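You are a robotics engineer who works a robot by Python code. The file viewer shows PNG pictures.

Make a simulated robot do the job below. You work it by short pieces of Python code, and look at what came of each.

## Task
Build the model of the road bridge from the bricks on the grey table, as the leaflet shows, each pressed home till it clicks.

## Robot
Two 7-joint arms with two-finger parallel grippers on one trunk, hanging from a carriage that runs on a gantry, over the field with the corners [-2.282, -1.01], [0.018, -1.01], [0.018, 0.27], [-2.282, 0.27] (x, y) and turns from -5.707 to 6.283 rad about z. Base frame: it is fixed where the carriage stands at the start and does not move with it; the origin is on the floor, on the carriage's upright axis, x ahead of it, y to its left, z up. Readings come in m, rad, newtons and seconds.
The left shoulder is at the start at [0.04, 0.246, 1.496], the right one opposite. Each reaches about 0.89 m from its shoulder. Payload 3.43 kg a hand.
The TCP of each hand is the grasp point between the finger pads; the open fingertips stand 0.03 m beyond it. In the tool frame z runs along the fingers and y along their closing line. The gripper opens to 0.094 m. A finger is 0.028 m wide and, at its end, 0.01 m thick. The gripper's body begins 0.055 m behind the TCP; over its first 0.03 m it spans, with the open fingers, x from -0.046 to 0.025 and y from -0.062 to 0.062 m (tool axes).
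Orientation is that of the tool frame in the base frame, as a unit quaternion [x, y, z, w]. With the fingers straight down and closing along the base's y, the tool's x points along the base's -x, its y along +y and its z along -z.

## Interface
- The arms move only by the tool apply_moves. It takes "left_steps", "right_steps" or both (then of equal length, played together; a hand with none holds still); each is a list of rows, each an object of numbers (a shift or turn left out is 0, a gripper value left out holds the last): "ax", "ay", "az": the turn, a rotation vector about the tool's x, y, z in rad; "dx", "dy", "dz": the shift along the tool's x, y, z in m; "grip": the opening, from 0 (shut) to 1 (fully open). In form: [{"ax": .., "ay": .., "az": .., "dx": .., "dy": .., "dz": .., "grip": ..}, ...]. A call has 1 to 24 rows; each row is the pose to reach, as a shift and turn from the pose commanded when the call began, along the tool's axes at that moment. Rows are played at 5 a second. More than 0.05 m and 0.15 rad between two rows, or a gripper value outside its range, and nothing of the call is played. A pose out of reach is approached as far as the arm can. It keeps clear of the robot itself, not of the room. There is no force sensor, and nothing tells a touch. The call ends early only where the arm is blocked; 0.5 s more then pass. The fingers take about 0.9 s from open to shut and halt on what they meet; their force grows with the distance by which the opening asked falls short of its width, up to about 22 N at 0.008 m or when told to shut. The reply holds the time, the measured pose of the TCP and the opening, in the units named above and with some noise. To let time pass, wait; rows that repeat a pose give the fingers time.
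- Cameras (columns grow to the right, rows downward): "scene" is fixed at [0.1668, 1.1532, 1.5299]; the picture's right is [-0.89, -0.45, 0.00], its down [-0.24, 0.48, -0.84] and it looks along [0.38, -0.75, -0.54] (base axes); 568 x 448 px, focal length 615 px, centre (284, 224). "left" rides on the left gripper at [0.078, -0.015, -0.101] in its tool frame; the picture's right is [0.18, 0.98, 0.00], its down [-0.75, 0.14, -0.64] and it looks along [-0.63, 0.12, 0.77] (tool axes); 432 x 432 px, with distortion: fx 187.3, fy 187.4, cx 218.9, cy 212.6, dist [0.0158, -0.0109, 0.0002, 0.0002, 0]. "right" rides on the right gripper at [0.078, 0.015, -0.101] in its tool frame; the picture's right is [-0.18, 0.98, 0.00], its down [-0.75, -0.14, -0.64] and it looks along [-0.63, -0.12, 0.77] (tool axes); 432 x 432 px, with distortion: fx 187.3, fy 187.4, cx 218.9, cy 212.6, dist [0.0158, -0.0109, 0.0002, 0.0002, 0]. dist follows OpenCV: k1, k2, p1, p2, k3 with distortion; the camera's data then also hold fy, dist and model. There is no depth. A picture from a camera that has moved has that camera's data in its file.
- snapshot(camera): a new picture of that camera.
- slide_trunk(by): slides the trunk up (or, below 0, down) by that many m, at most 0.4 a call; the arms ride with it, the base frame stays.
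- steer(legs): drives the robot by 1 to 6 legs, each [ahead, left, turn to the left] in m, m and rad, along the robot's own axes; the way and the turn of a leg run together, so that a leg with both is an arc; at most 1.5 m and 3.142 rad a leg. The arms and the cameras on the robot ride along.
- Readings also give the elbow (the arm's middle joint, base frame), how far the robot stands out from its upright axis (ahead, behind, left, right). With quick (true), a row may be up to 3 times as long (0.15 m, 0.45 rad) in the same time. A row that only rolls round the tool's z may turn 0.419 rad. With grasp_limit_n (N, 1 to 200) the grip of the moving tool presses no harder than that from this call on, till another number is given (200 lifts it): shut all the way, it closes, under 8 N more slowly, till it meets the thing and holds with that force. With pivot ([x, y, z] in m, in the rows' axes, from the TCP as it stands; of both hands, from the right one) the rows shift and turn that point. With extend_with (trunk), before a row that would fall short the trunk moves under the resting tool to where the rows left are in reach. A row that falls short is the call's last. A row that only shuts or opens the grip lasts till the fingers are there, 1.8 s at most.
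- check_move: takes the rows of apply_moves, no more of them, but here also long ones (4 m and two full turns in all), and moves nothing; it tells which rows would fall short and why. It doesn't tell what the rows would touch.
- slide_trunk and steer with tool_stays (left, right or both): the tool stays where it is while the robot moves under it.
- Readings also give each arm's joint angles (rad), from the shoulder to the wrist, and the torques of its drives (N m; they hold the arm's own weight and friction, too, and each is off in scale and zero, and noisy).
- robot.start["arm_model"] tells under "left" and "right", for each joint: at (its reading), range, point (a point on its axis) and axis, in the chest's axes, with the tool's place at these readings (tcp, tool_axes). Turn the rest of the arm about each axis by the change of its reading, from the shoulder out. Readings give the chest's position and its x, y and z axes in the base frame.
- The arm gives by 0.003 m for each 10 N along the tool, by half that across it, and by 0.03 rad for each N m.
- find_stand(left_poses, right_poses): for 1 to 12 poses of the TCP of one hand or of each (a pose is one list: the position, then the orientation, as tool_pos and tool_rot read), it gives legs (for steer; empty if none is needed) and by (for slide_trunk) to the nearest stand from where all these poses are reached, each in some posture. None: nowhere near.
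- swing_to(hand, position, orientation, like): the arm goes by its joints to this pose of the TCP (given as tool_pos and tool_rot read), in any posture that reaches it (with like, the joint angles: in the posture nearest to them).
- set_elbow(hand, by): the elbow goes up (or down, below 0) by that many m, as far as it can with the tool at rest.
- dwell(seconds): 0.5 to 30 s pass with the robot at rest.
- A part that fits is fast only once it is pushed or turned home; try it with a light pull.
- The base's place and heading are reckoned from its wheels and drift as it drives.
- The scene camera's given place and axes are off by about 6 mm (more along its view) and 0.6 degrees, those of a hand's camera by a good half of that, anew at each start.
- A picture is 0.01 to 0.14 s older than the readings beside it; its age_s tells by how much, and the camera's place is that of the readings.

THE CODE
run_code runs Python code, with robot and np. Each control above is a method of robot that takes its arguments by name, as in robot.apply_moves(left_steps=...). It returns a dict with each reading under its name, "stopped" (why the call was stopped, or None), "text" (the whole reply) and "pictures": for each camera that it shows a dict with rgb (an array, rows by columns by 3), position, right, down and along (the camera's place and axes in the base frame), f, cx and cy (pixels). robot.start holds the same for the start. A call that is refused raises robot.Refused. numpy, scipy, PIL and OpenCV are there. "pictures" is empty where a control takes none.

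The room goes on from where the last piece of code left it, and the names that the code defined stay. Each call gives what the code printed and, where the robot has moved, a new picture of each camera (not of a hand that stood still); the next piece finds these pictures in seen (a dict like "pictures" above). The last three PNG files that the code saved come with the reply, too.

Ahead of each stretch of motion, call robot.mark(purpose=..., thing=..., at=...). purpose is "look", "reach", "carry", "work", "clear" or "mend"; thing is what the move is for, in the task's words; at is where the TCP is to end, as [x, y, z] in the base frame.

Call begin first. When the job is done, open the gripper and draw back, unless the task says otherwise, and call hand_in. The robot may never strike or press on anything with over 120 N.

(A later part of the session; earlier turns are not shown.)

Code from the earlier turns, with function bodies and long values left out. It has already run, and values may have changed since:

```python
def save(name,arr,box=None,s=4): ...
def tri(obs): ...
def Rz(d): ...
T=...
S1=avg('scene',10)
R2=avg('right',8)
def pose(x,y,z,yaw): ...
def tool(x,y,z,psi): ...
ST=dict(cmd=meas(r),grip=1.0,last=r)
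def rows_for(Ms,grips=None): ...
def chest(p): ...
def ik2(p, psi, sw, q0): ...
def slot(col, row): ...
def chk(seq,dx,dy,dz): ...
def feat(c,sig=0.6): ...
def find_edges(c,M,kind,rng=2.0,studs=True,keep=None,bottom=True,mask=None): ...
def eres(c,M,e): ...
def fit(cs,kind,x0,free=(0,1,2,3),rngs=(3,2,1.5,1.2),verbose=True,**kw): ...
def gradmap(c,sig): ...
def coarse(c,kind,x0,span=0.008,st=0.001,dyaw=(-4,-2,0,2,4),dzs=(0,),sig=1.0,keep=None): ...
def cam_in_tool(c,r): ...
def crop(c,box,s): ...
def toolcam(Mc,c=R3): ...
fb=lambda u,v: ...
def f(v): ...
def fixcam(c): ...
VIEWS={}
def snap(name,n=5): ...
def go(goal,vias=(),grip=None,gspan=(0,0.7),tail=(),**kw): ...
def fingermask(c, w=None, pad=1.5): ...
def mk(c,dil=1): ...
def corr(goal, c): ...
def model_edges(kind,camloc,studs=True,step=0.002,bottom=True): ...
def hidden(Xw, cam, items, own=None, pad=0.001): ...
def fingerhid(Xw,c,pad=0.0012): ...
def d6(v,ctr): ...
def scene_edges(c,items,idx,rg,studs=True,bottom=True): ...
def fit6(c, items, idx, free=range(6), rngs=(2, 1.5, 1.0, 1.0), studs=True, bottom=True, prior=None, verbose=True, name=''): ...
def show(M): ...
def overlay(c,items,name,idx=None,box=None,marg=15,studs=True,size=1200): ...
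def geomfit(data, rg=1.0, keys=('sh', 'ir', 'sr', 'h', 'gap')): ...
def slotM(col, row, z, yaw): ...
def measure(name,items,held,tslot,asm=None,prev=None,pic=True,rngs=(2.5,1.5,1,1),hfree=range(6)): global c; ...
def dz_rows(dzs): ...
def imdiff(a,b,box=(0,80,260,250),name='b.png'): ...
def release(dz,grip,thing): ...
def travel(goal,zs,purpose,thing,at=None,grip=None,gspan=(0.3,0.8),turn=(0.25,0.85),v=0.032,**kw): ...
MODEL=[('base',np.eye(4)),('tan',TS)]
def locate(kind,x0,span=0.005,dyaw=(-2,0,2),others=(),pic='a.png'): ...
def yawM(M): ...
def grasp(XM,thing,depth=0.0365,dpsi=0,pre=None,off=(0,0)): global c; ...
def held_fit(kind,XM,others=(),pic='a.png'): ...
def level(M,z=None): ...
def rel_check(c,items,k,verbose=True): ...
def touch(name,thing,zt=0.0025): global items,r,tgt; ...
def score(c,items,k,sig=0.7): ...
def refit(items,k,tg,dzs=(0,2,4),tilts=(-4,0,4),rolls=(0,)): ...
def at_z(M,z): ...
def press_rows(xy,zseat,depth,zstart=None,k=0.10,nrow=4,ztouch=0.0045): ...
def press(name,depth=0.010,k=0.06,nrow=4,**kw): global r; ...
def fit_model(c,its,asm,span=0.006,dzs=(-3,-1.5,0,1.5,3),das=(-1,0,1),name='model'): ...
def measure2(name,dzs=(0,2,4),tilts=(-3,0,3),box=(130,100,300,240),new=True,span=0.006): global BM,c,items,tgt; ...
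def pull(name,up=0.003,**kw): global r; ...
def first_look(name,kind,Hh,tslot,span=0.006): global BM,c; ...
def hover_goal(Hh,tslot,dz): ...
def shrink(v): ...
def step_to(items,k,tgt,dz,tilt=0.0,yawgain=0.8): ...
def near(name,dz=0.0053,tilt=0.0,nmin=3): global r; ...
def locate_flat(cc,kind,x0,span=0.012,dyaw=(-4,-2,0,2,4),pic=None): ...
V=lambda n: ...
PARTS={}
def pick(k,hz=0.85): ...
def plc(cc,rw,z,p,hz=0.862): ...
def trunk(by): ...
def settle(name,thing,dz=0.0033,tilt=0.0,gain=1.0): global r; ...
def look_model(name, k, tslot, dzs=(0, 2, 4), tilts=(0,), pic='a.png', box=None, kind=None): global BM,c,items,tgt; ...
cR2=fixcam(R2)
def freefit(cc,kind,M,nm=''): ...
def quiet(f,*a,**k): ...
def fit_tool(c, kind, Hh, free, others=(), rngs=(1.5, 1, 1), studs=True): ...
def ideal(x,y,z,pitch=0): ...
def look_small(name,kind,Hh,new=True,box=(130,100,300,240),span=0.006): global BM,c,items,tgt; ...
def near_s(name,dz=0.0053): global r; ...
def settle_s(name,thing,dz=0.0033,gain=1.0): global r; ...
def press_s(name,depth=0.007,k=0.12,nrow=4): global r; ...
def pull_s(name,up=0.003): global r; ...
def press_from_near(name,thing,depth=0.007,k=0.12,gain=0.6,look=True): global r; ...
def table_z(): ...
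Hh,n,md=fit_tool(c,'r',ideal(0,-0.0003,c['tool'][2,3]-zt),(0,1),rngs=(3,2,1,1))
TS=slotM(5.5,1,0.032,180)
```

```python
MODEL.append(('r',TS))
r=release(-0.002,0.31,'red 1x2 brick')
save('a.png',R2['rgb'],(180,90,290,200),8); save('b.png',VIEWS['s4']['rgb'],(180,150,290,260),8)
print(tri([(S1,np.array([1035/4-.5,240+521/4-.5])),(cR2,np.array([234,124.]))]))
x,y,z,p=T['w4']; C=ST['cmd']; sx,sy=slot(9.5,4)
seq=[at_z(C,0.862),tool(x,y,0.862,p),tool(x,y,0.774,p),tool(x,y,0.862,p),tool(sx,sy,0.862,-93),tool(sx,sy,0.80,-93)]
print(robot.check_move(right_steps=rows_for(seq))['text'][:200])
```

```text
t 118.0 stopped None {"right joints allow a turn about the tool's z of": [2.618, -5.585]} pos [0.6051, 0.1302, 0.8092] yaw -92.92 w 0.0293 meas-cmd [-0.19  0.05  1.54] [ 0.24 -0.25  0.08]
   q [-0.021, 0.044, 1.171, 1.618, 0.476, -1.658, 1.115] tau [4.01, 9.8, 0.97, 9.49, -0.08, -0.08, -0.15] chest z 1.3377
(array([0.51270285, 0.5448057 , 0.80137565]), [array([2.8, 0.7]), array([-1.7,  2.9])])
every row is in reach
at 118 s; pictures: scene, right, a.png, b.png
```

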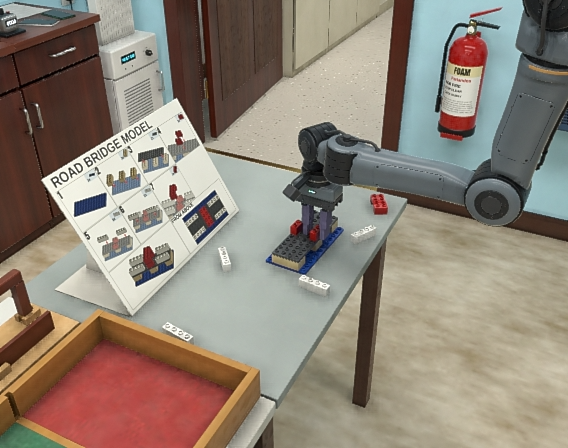

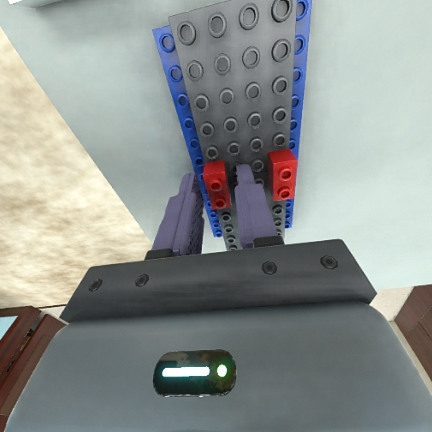

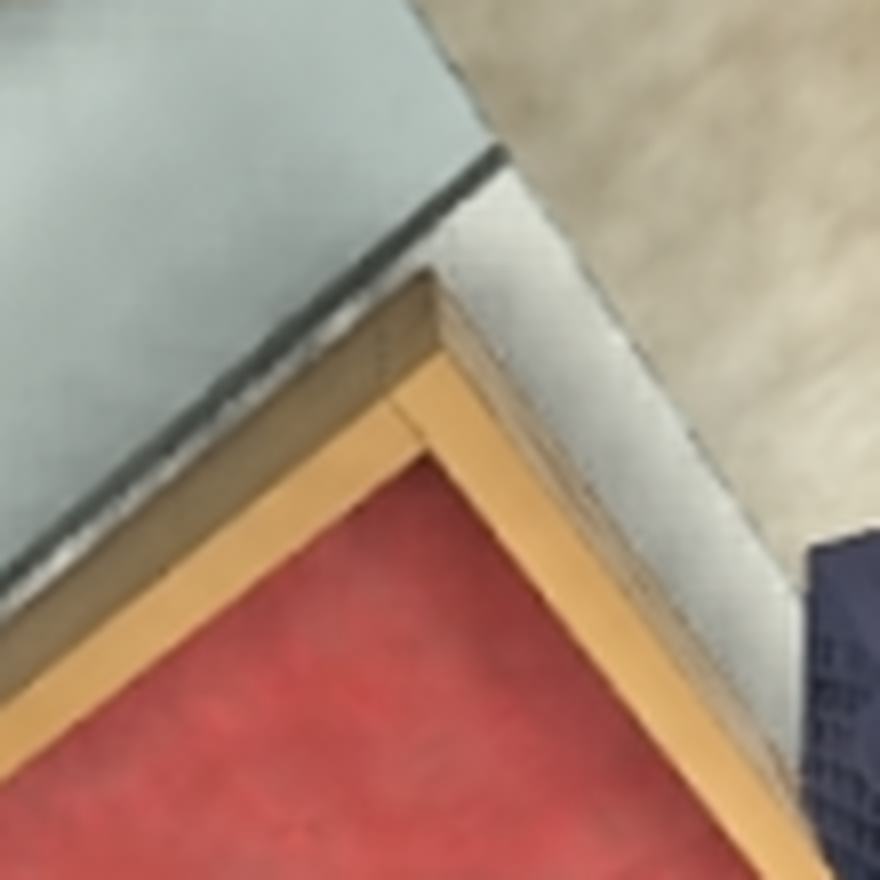

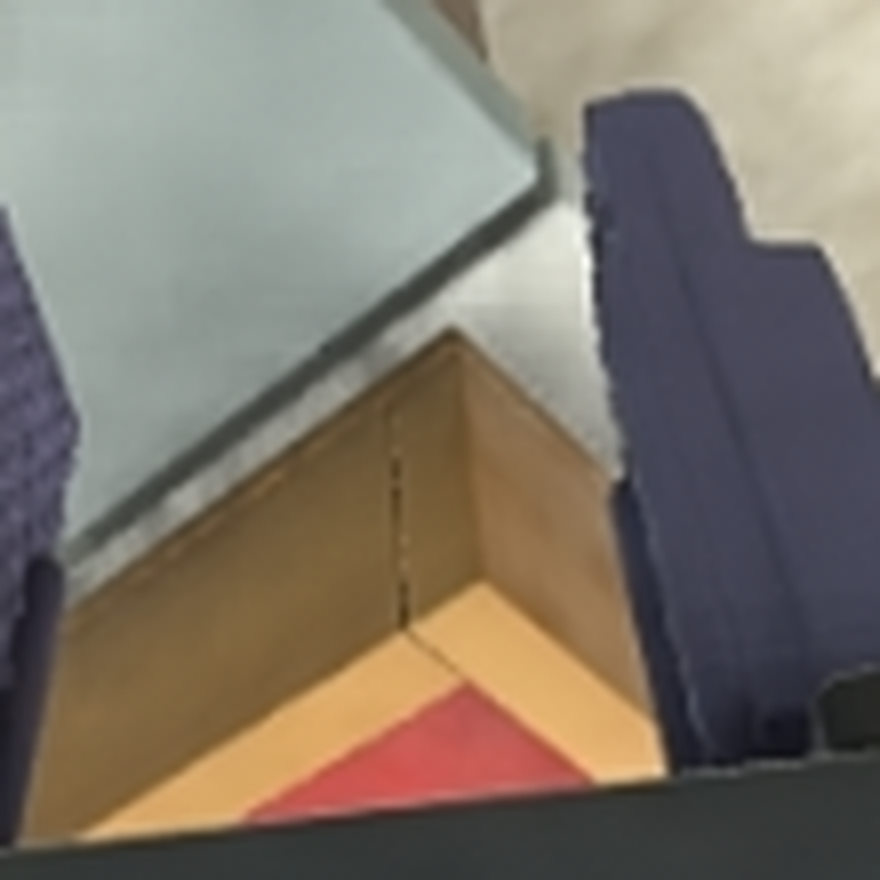

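```python
Pt,e=tri([(cR2,np.array([180+443/8-.5,90+350/8-.5])),(V('s4'),np.array([180+483/8-.5,150+580/8-.5]))]); print(Pt,e)
Pt2,e=tri([(cR2,np.array([180+443/8-.5,90+350/8-.5])),(S1,np.array([1035/4-.5,240+521/4-.5]))]); print(Pt2,e)
assert Pt[1]>0.55 and Pt[2]<0.815
x,y,z,p=T['w4']; p=-9.2
r=travel(tool(x,y,0.812,p),0.862,'reach','white 1x4 brick',at=[x,y,0.777],grip=0.35,turn=(0.2,0.85),v=0.036)
c=snap('w4_h')
XM=freefit(c,'w',PARTS['w4'],'w4'); overlay(c,[('w',XM)],'a.png',marg=30,size=800)
```

```text
[0.51510929 0.55507726 0.80138013] [array([0.1, 0. ]), array([-0.2,  0. ])]
[0.51381423 0.55243811 0.809607  ] [array([ 0.1, -0.2]), array([-0.2, -0.1])]
t 122.3 stopped None {"right joints allow a turn about the tool's z of": [3.142, -4.538]} pos [0.7137, 0.5024, 0.8141] yaw -9.18 w 0.0326 meas-cmd [-0.56  1.66  2.1 ] [-0.02 -0.23  0.02]
   q [0.607, 0.363, 0.471, 0.698, 0.009, -1.391, 0.709] tau [18.58, 8.63, 0.51, 9.73, -0.04, -0.15, -0.14] chest z 1.3377
w4_h tool [0.7147 0.5015 0.8151] yaw -9.29 tool-cmd [0.41 0.71 3.07] [-0.03 -0.12 -0.09]
w moved [-0.56 -0.34  0.    0.    0.    0.08] n 132 med 0.30 -> [0.7157 0.5014 0.7370] yaw -9.23 pitch 0.00 roll 0.00
w4 moved [-0.68  0.33  1.81  0.    0.   -0.01] n 230 med 0.19 -> [0.7150 0.5017 0.7388] yaw -9.24 pitch 0.00 roll 0.00
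at 122 s; pictures: scene, right, a.png
```

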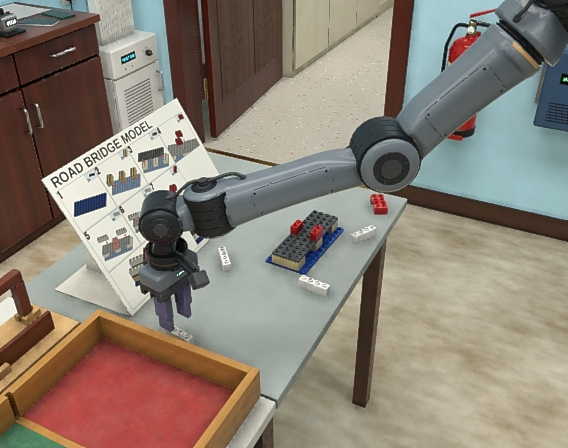

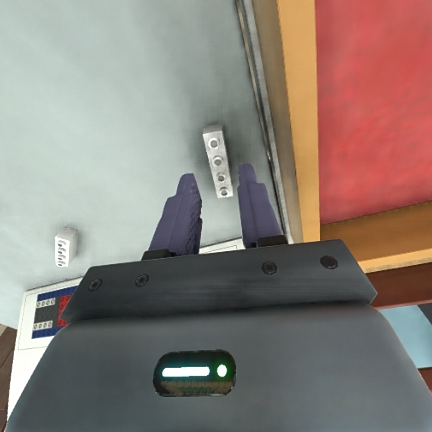

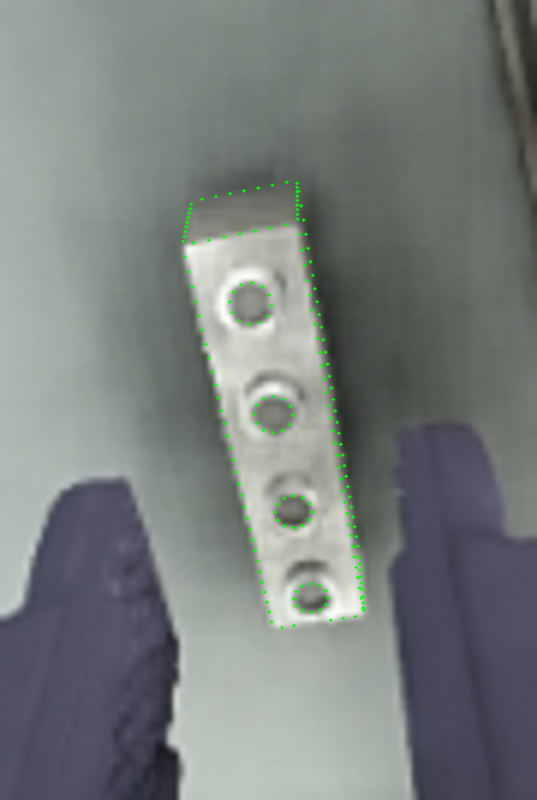

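```python
def white_grasp(XM,psi_off=0):
    global Hh,r
    r=grasp(XM,'white 1x4 brick',depth=0.040,pre=0.30,dpsi=psi_off)
    assert 0.013<r['right_width']<0.017
    H0=np.linalg.inv(c['tool'])@XM
    Hh,n,md=fit_tool(c,'w',ideal(H0[0,3],-0.0003,H0[2,3]),(0,1,2),rngs=(3,2,1.2,1),studs='all'); print('in tool',Hh[:3,3].round(4),n,round(md,2),'prior',H0[:3,3].round(4))
    overlay(c,[('w',c['tool']@Hh)],'b.png',marg=25,size=700)
white_grasp(XM)
KIND='w'
TS=slotM(9.5,4,0.032,180)
g=hover_goal(Hh,TS,0.013)
r=travel(g,0.862,'carry','white 1x4 brick',at=g[:3,3]-[0,0,0.013],turn=(0.25,0.8),v=0.036)
look_small('wa_h','w',Hh,box=(100,40,330,260))
```

```text
t 123.8 stopped None {"right joints allow a turn about the tool's z of": [2.618, -4.014]} pos [0.716, 0.5003, 0.7782] yaw -9.29 w 0.0144 meas-cmd [ 1.4  -0.73  2.47] [ 0.21 -0.03 -0.14]
   q [0.721, 0.414, 0.44, 0.389, 0.01, -1.201, 0.702] tau [19.19, 8.33, 0.18, 9.09, -0.05, -0.1, -0.1] chest z 1.3377
g_57 tool [0.7151 0.4999 0.7775] yaw -9.30 tool-cmd [ 0.46 -1.14  1.78] [ 0.08 -0.02 -0.15]
in tool [ 0.0007 -0.0003  0.04  ] 133 0.16 prior [0.0003 0.0017 0.0387]
t 128.5 stopped None {"right joints allow a turn about the tool's z of": [2.443, -5.76]} pos [0.6561, 0.1915, 0.8244] yaw -93.08 w 0.0144 meas-cmd [ 1.86 -0.02  2.41] [ 0.16 -0.   -0.  ]
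   q [0.049, 0.175, 0.998, 1.492, 0.555, -1.681, 1.21] tau [5.8, 11.23, 0.54, 9.97, -0.02, -0.15, -0.08] chest z 1.3383
wa_h tool [0.6545 0.1927 0.8231] yaw -93.18 tool-cmd [0.28 1.17 1.11] [ 0.36 -0.07 -0.11]
model coarse [2. 0. 0. 0.] moved [ 0.02 -0.02  0.01 -0.04  0.02  0.03] n 595 med 0.11 -> [0.6285 0.1296 0.7360] yaw 87.11 pitch -0.13 roll -0.26
held-target [-1.27  1.42 14.91] [ 0.25  0.2  -0.29] | refit xy [ 0.02 -0.05] or z -0.03 n 93 | tool over seat [-1.08  0.48 54.89]
at 129 s; pictures: scene, right, b.png, a.png
```

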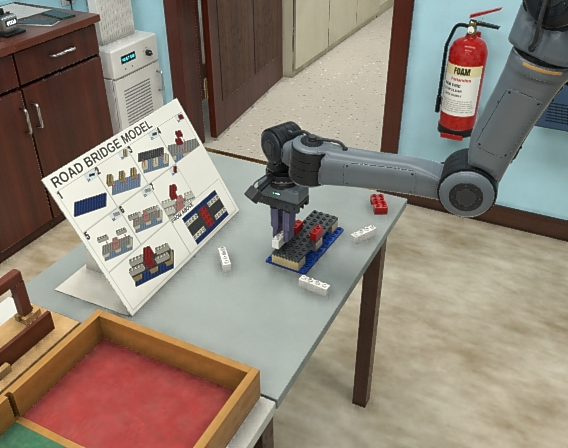

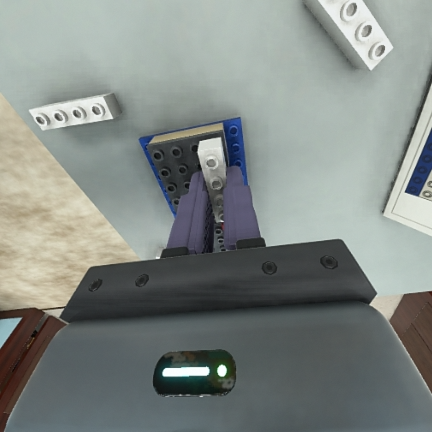

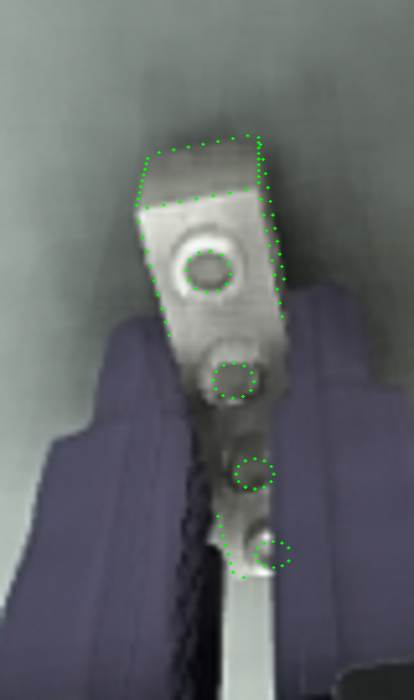

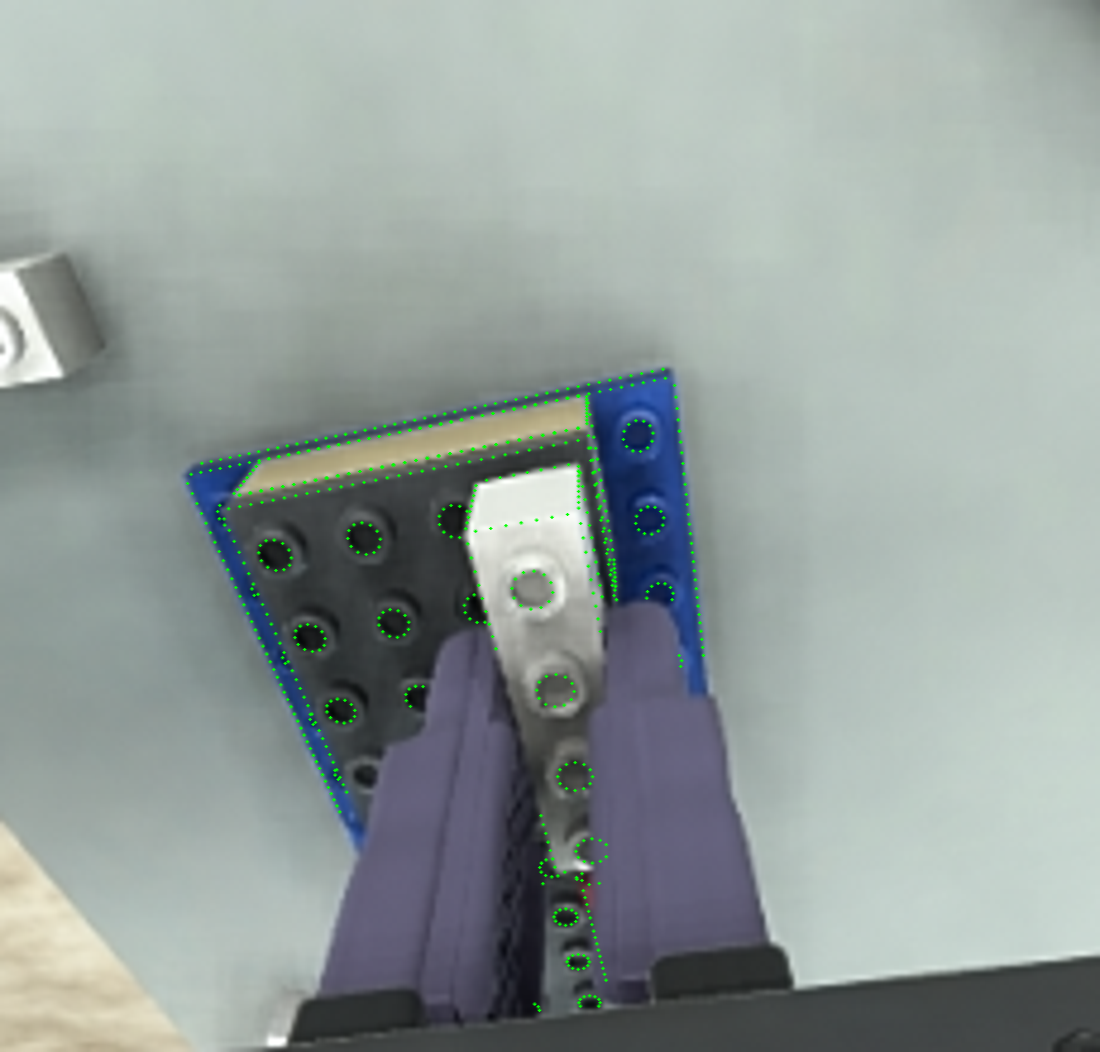

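```python
near_s('wa_n',dz=0.0052)
```

```text
t 129.4 stopped None {"right joints allow a turn about the tool's z of": [2.618, -5.76]} pos [0.6565, 0.1906, 0.8144] yaw -93.08 w 0.0144 meas-cmd [1.34 0.1  2.12] [ 0.16 -0.   -0.23]
   q [0.065, 0.173, 1.014, 1.457, 0.548, -1.648, 1.199] tau [6.09, 10.91, 0.39, 9.95, -0.04, -0.01, -0.11] chest z 1.3383
wa_n tool [0.6552 0.1917 0.8143] yaw -93.25 tool-cmd [0.05 1.24 2.05] [ 0.26 -0.06 -0.41]
model coarse [-1. -1.  0. -1.] moved [ 0.01 -0.02  0.08 -0.08  0.03  0.02] n 557 med 0.12 -> [0.6278 0.1292 0.7378] yaw 87.03 pitch 0.02 roll -0.26
held-target [0.07 0.76 4.46] [ 0.29  0.2  -0.28] | refit xy [-0.04 -0.09] or z -0.12 n 91 | tool over seat [ 0.27 -0.11 44.45]
at 129 s; pictures: scene, right, a.png
```

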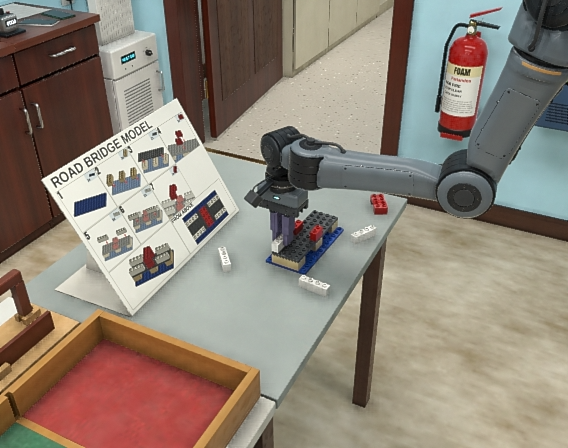

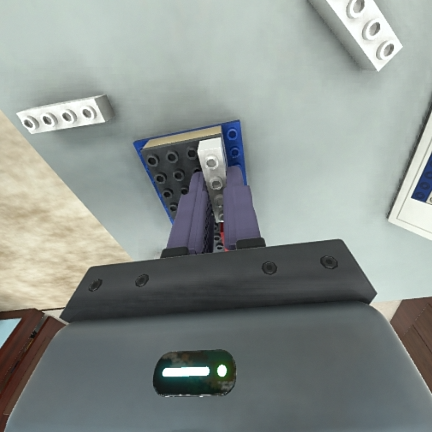

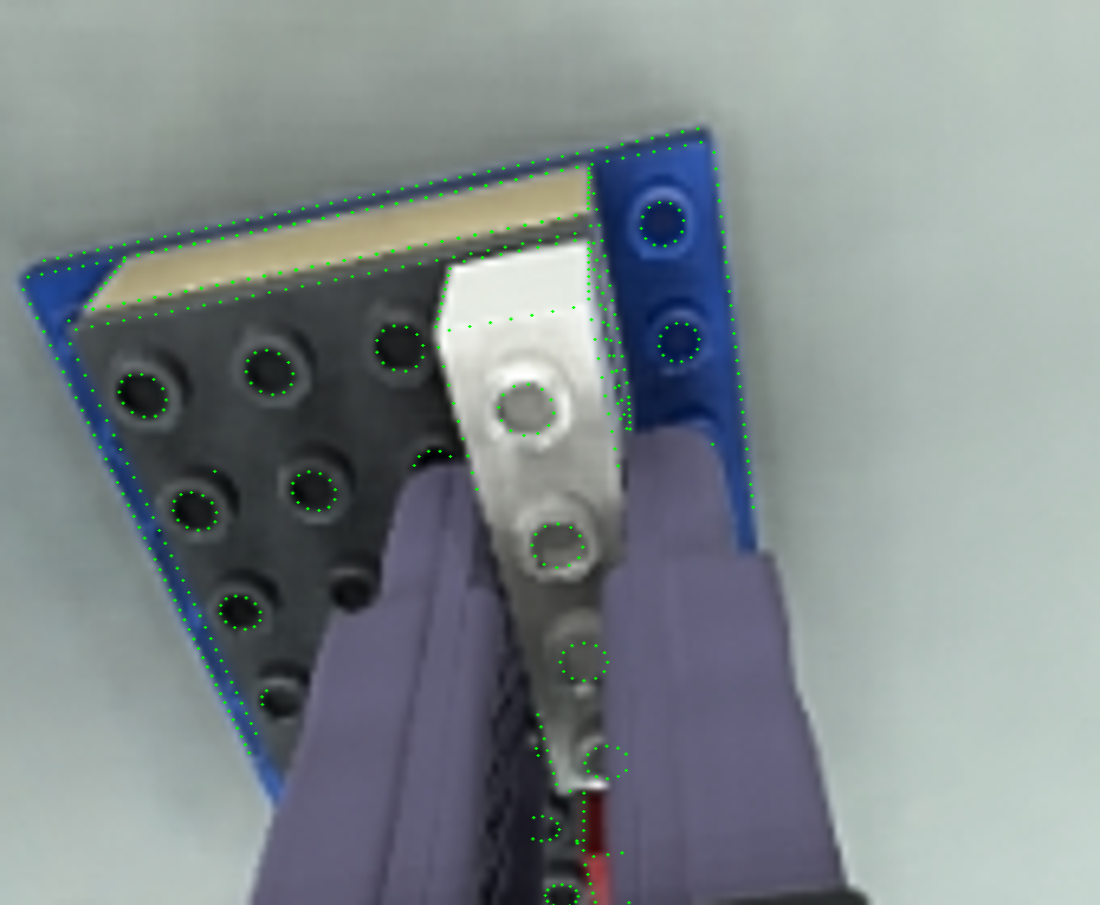

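```python
settle_s('wa_t','white 1x4 brick',dz=0.0036,gain=1.0)
```

```text
t 130.2 stopped None {"right joints allow a turn about the tool's z of": [2.618, -5.76]} pos [0.6556, 0.1904, 0.8129] yaw -92.75 w 0.0144 meas-cmd [0.49 0.45 1.48] [ 0.32 -0.01 -0.14]
   q [0.065, 0.171, 1.018, 1.457, 0.543, -1.646, 1.19] tau [6.43, 10.98, 0.22, 8.37, 0.01, 0.08, -0.08] chest z 1.3383
wa_t tool [0.6557 0.1889 0.8134] yaw -92.76 tool-cmd [ 0.57 -1.07  1.94] [ 0.33 -0.01 -0.14]
model coarse [ 0. -3.  0.  0.] moved [-0.01 -0.01 -0.   -0.02  0.03  0.  ] n 564 med 0.10 -> [0.6283 0.1267 0.7374] yaw 87.25 pitch 0.01 roll -0.10
held-target [0.21 0.35 3.95] [ 0.34  0.09 -0.01] | refit xy [-0.04 -0.08] or z -0.12 n 94 | tool over seat [ 0.45 -0.57 43.93]
at 130 s; pictures: scene, a.png
```

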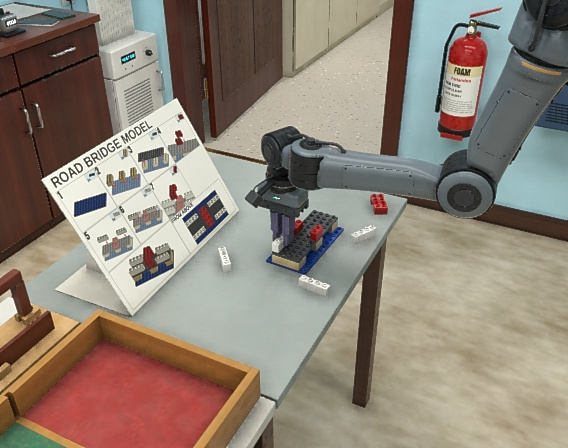

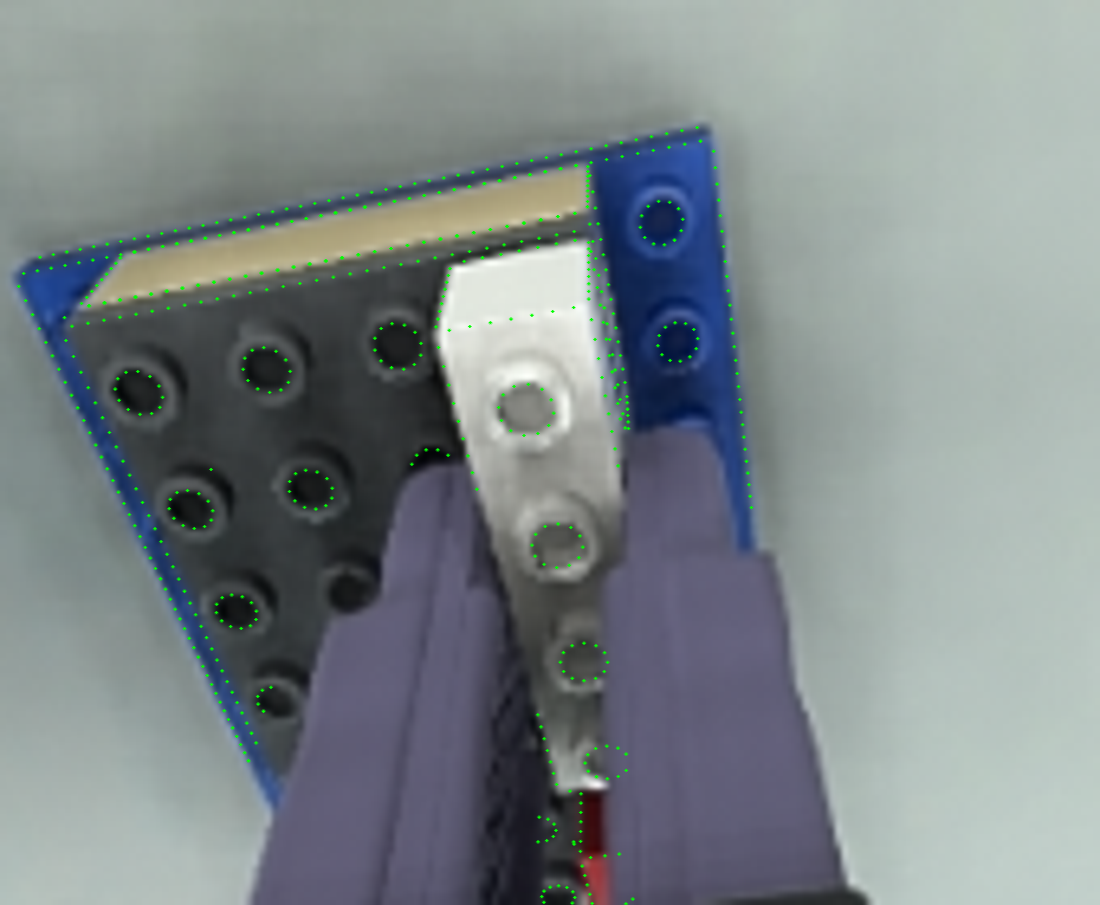

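```python
press_from_near('wa_p','white 1x4 brick',depth=0.007,gain=0.3)
```

```text
t 131.4 stopped None {"right joints allow a turn about the tool's z of": [2.793, -5.934]} pos [0.6559, 0.1903, 0.8096] yaw -92.43 w 0.0144 meas-cmd [1.93 0.45 9.13] [ 0.24 -0.09  0.19]
   q [0.068, 0.166, 1.021, 1.449, 0.543, -1.634, 1.189] tau [3.88, 5.78, 0.74, 2.95, -0.17, 0.77, -0.19] chest z 1.3379
wa_p tool [0.6557 0.1897 0.8104] yaw -92.62 tool-cmd [ 1.7  -0.14  9.89] [ 0.31 -0.07 -0.  ]
model coarse [0.  1.  1.5 0. ] moved [-0.01 -0.02  0.08 -0.08  0.02  0.01] n 546 med 0.11 -> [0.6284 0.1274 0.7378] yaw 87.42 pitch -0.07 roll -0.06
held-target [0.24 0.37 0.51] [ 0.24 -0.   -0.04] | refit xy [-0.04 -0.11] or z -0.17 n 92 | tool over seat [ 0.44 -0.54 40.49]
at 131 s; pictures: scene, right, a.png
```

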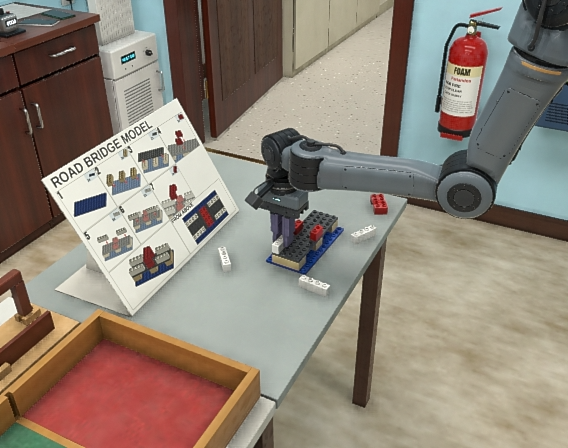

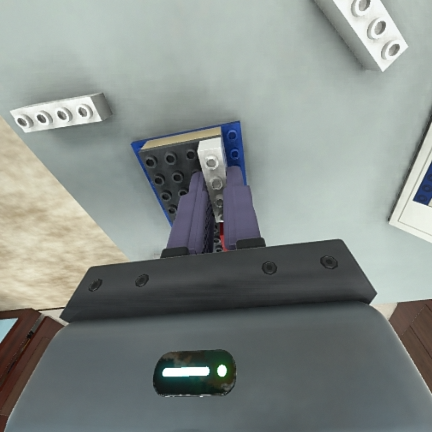

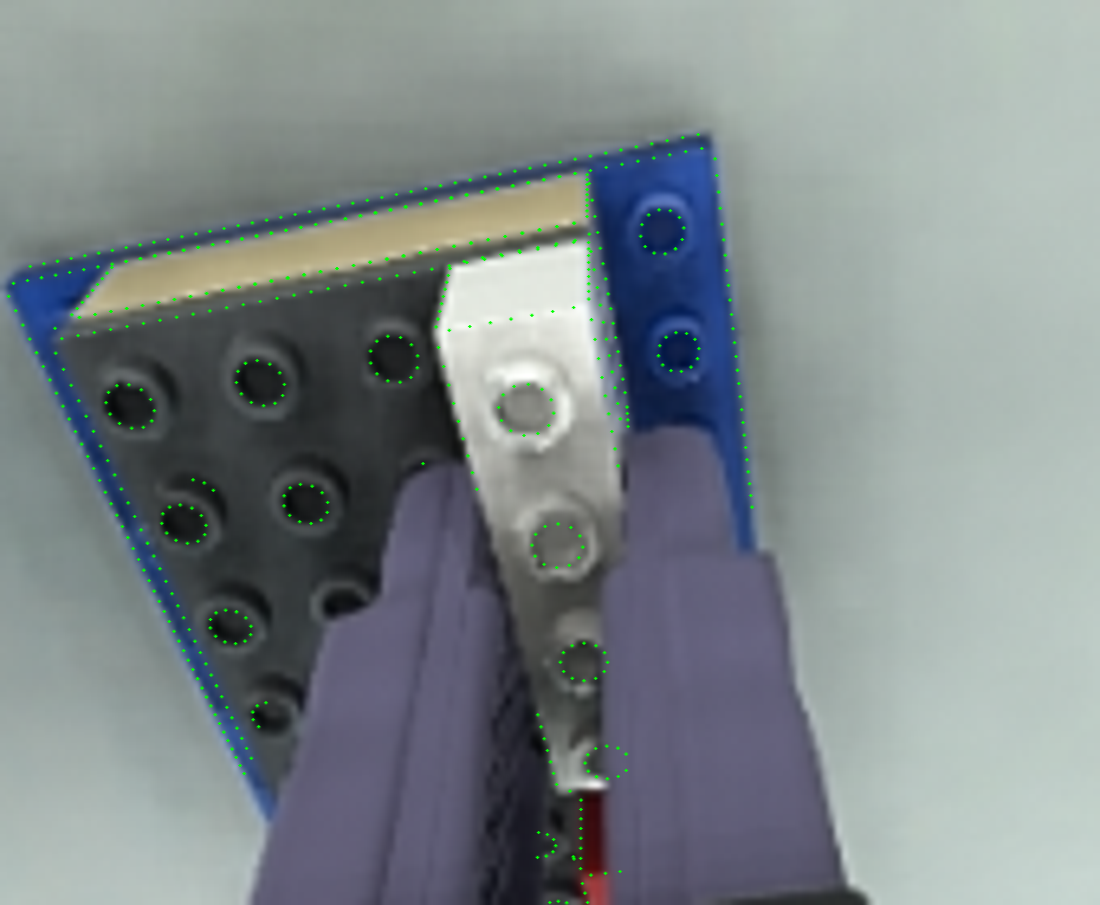

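```python
pull_s('wa_f',up=0.003)
```

```text
t 132.3 stopped None {"right joints allow a turn about the tool's z of": [2.618, -5.76]} pos [0.6547, 0.1893, 0.8114] yaw -92.59 w 0.0144 meas-cmd [-0.35 -0.55  0.93] [ 0.49 -0.01  0.03]
   q [0.066, 0.166, 1.023, 1.456, 0.545, -1.641, 1.185] tau [6.91, 12.25, 0.35, 9.73, -0.07, -0.03, -0.08] chest z 1.3373
wa_f tool [0.6542 0.1902 0.8114] yaw -92.76 tool-cmd [-0.87  0.36  0.95] [ 0.5  -0.01 -0.14]
model coarse [-1.  1.  3.  0.] moved [ 0.01 -0.01  0.12 -0.09  0.02  0.01] n 543 med 0.11 -> [0.6267 0.1283 0.7385] yaw 87.25 pitch -0.35 roll 0.00
held-target [0.2  0.37 0.52] [ 0.16  0.   -0.01] | refit xy [ 0.   -0.05] or z -0.03 n 94 | tool over seat [ 0.44 -0.67 40.5 ]
at 132 s; pictures: scene, a.png
```

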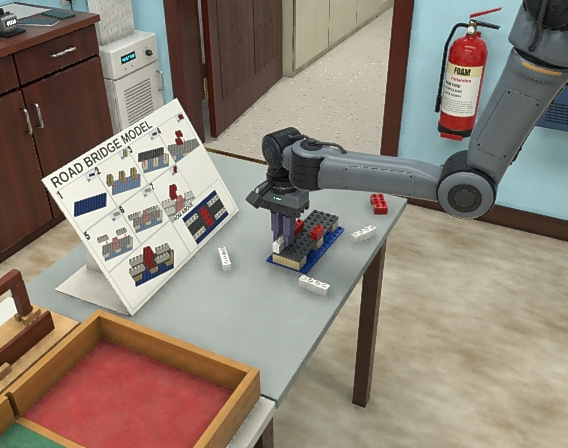

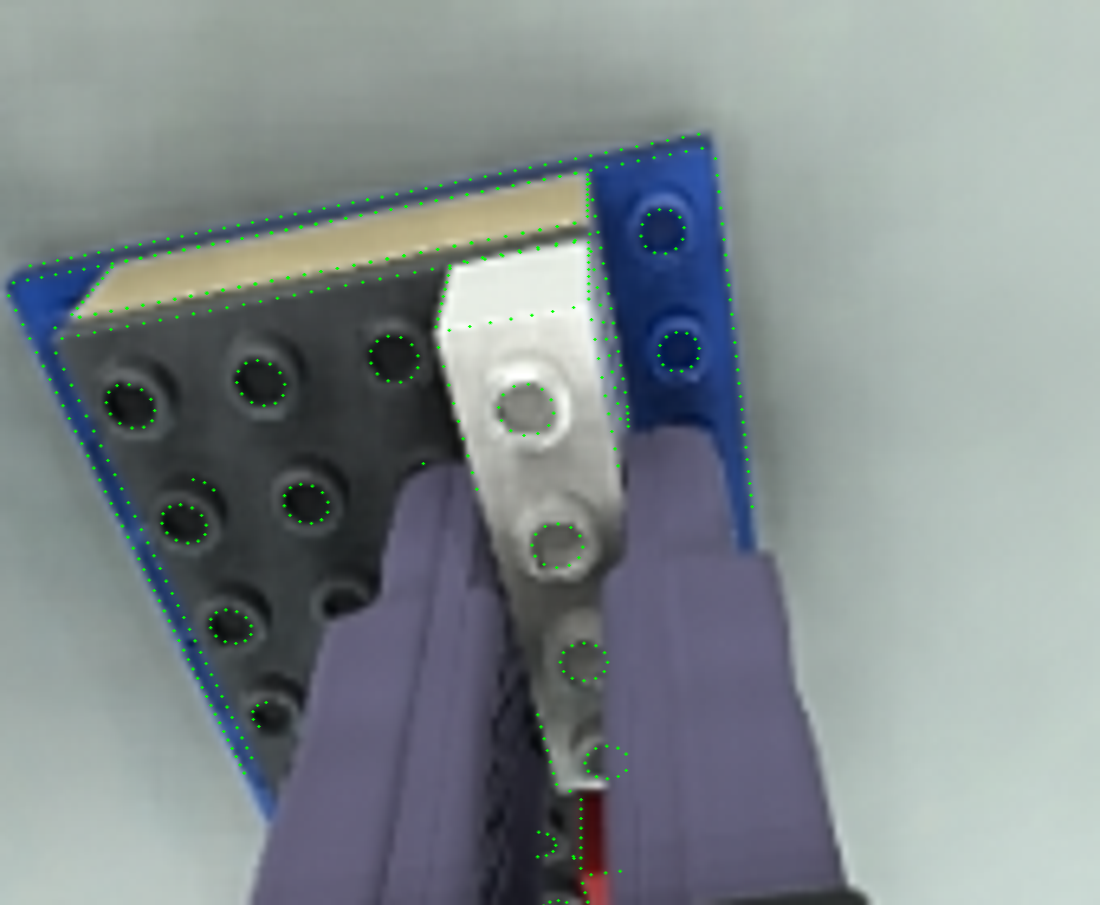

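```python
MODEL.append(('w',TS))
r=release(-0.0022,0.31,'white 1x4 brick')
x,y,p=0.7593,0.263,-48.8
r=travel(tool(x,y,0.811,p),0.858,'reach','white 1x4 brick',at=[x,y,0.777],grip=0.35,turn=(0.28,0.9),v=0.026)
c=snap('w3_h')
XM=freefit(c,'w',pose(x,y,0.737,p),'w3'); overlay(c,[('w',XM)],'a.png',marg=30,size=800)
```

```text
t 133.1 stopped None {"right joints allow a turn about the tool's z of": [2.618, -5.934]} pos [0.6539, 0.1899, 0.8088] yaw -92.68 w 0.0293 meas-cmd [-1.15  0.05  0.53] [-0.   -0.16 -0.06]
   q [0.063, 0.164, 1.018, 1.454, 0.546, -1.63, 1.189] tau [6.04, 11.68, 0.27, 9.35, 0.06, -0.04, -0.08] chest z 1.3375
t 135.7 stopped None {"right joints allow a turn about the tool's z of": [4.363, -6.109]} pos [0.7596, 0.2629, 0.8142] yaw -49.03 w 0.0325 meas-cmd [ 0.3 -0.1  3.2] [ 0.15  0.06 -0.23]
   q [0.319, 0.428, 0.929, 0.972, 0.183, -1.499, 0.82] tau [10.92, 14.17, -0.15, 9.96, 0.06, -0.16, -0.07] chest z 1.3375
w3_h tool [0.7585 0.2622 0.8132] yaw -49.03 tool-cmd [-0.81 -0.81  2.23] [ 0.06  0.13 -0.23]
w moved [-0.27  0.15  0.    0.    0.   -0.04] n 139 med 0.20 -> [0.7580 0.2622 0.7370] yaw -48.84 pitch 0.00 roll 0.00
w3 moved [-0.17  0.29  0.67  0.    0.   -0.11] n 236 med 0.19 -> [0.7579 0.2624 0.7377] yaw -48.94 pitch 0.00 roll 0.00
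at 136 s; pictures: scene, right, a.png
```

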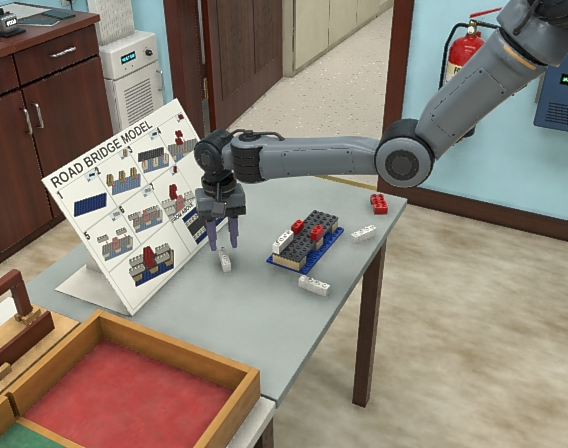

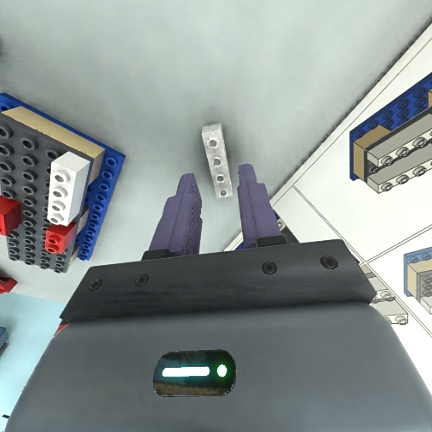

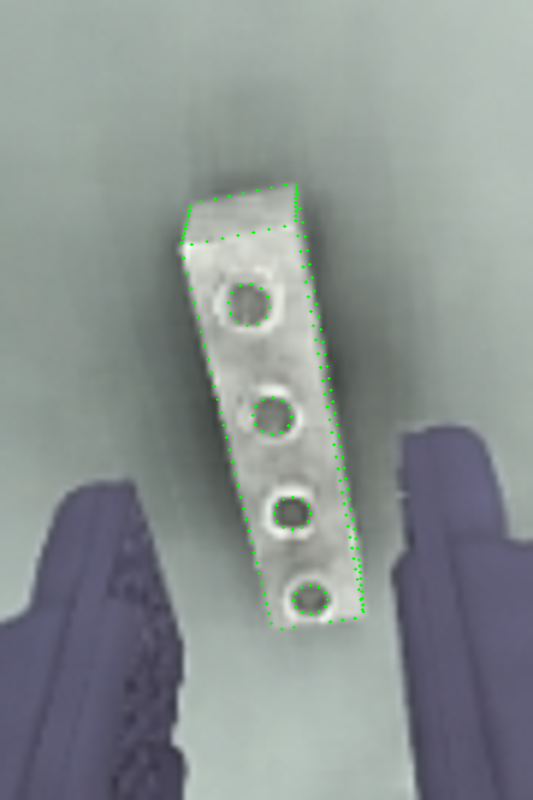

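```python
white_grasp(XM)
Hh[:3,3]+=[-0.0002,-0.0001,0.0004]
TS=slotM(1.5,4,0.032,180)
g=hover_goal(Hh,TS,0.012)
robot.mark(purpose='carry',thing='white 1x4 brick',at=(g[:3,3]-[0,0,0.012]).tolist())
p0=ST['cmd'][:3,3]
r=go(g,vias=[(p0[0],p0[1],0.825),(g[0,3]+0.06,g[1,3],0.85),(g[0,3],g[1,3],0.85)],turn=(0.15,0.7),v=0.03,blend=0.04)
look_small('wb_h','w',Hh,box=(100,0,330,260))
```

```text
t 137.4 stopped None {"right joints allow a turn about the tool's z of": [4.189, -5.411]} pos [0.7589, 0.2626, 0.7784] yaw -48.67 w 0.0148 meas-cmd [ 0.23 -0.66  2.96] [0.27 0.04 0.05]
   q [0.342, 0.443, 0.944, 0.833, 0.168, -1.381, 0.815] tau [11.54, 14.92, -0.16, 9.44, -0.03, -0.06, -0.1] chest z 1.3375
g_64 tool [0.7569 0.2614 0.7778] yaw -48.70 tool-cmd [-1.73 -1.82  2.38] [0.31 0.11 0.02]
in tool [ 0.0001 -0.0004  0.04  ] 132 0.19 prior [0.     0.0012 0.0401]
t 140.0 stopped None {"right joints allow a turn about the tool's z of": [2.793, -5.585]} pos [0.6477, 0.0637, 0.8213] yaw -92.76 w 0.0147 meas-cmd [-0.43  0.38 -0.13] [-0.17 -0.32 -0.01]
   q [0.014, 0.195, 1.323, 1.459, 0.408, -1.656, 1.025] tau [2.59, 12.28, 0.31, 9.84, 0.08, 0.02, -0.11] chest z 1.3382
wb_h tool [0.6472 0.0644 0.8221] yaw -92.66 tool-cmd [-0.93  1.06  0.64] [ 0.   -0.11  0.09]
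model coarse [ 0. -1.  0.  0.] moved [-0.01 -0.05  0.02 -0.03 -0.02  0.01] n 1254 med 0.20 -> [0.6271 0.1276 0.7382] yaw 87.26 pitch -0.18 roll -0.07
held-target [-1.2   1.87 11.63] [-0.18 -0.04  0.08] | refit xy [0.23 0.06] or z 0.35 n 94 | tool over seat [-0.76  1.97 52.06]
at 140 s; pictures: scene, right, b.png, a.png
```

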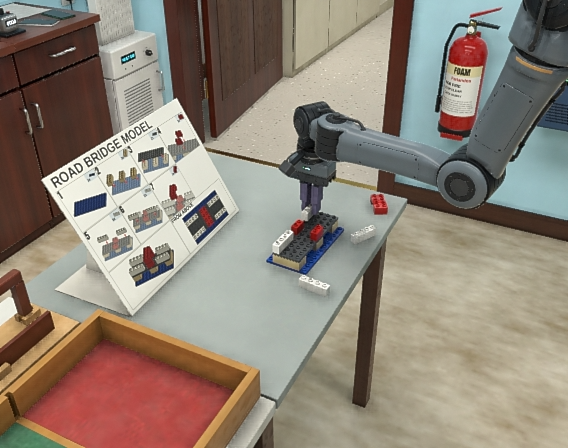

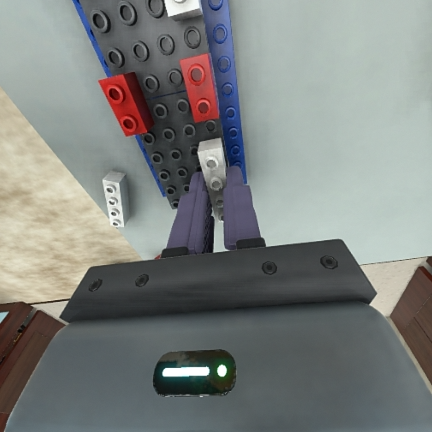

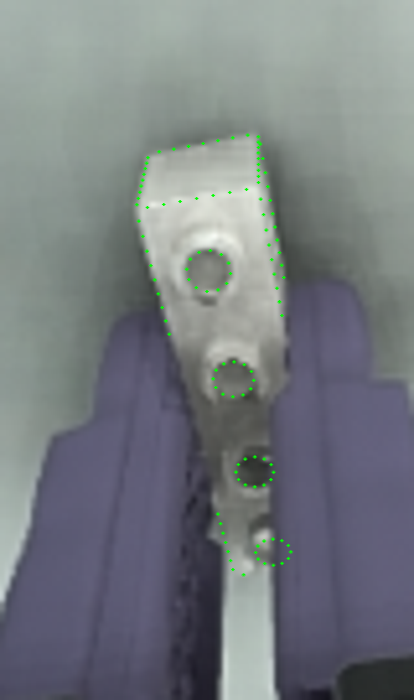

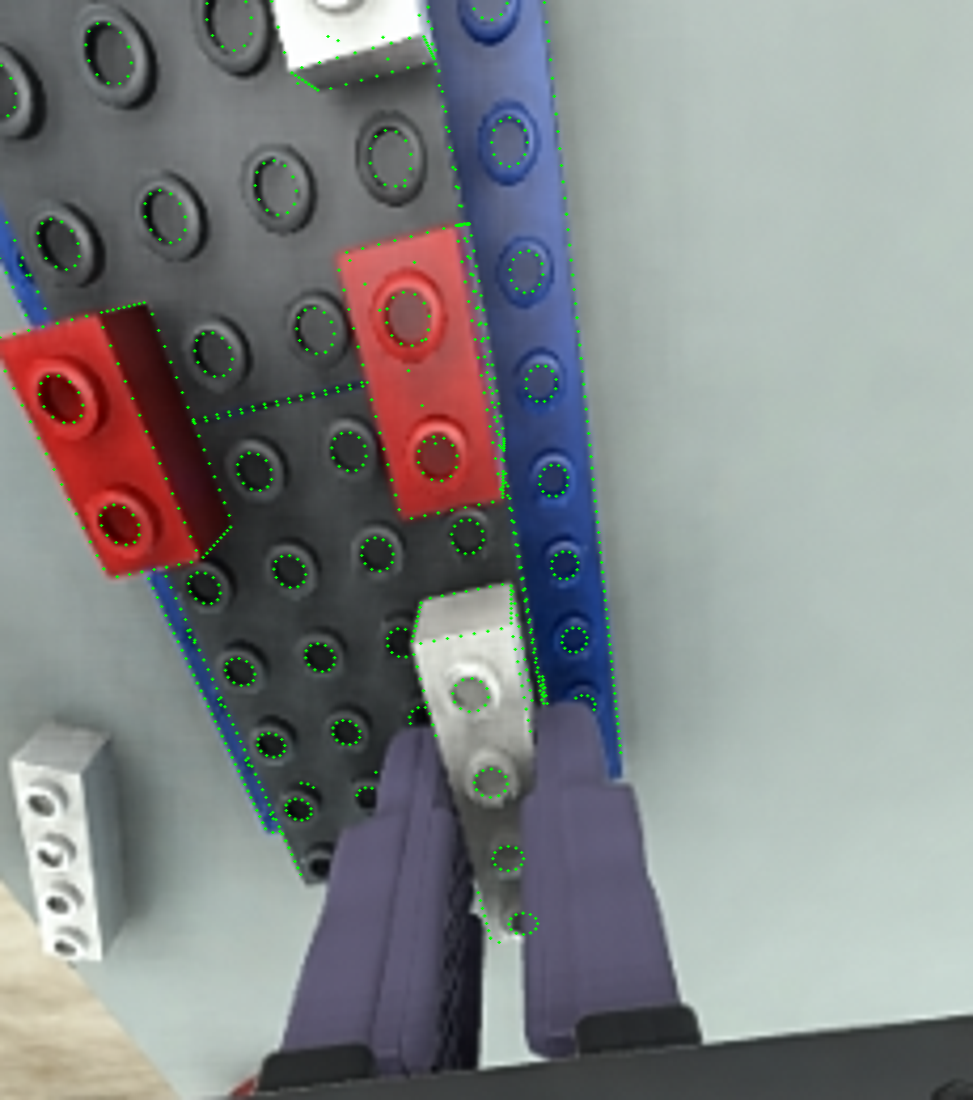

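```python
near_s('wb_n',dz=0.0052)
```

```text
t 140.8 stopped None {"right joints allow a turn about the tool's z of": [2.967, -5.585]} pos [0.6486, 0.0632, 0.8149] yaw -92.76 w 0.0147 meas-cmd [-0.39  1.23 -0.1 ] [-0.09 -0.24  0.06]
   q [0.021, 0.201, 1.333, 1.436, 0.405, -1.637, 1.018] tau [3.29, 13.45, 0.78, 9.53, -0.11, 0.02, -0.17] chest z 1.3382
wb_n tool [0.6476 0.0636 0.8153] yaw -92.73 tool-cmd [-1.4   1.63  0.3 ] [ 0.11 -0.17  0.08]
model coarse [-1.  1.  0.  0.] moved [-0.01 -0.09 -0.01 -0.07  0.01  0.01] n 1214 med 0.20 -> [0.6266 0.1288 0.7375] yaw 87.25 pitch -0.21 roll -0.17
held-target [-0.21  0.01  5.49] [-0.1   0.01  0.02] | refit xy [0.2  0.05] or z 0.35 n 89 | tool over seat [1.800e-01 3.000e-02 4.592e+01]
at 141 s; pictures: scene, right, a.png
```

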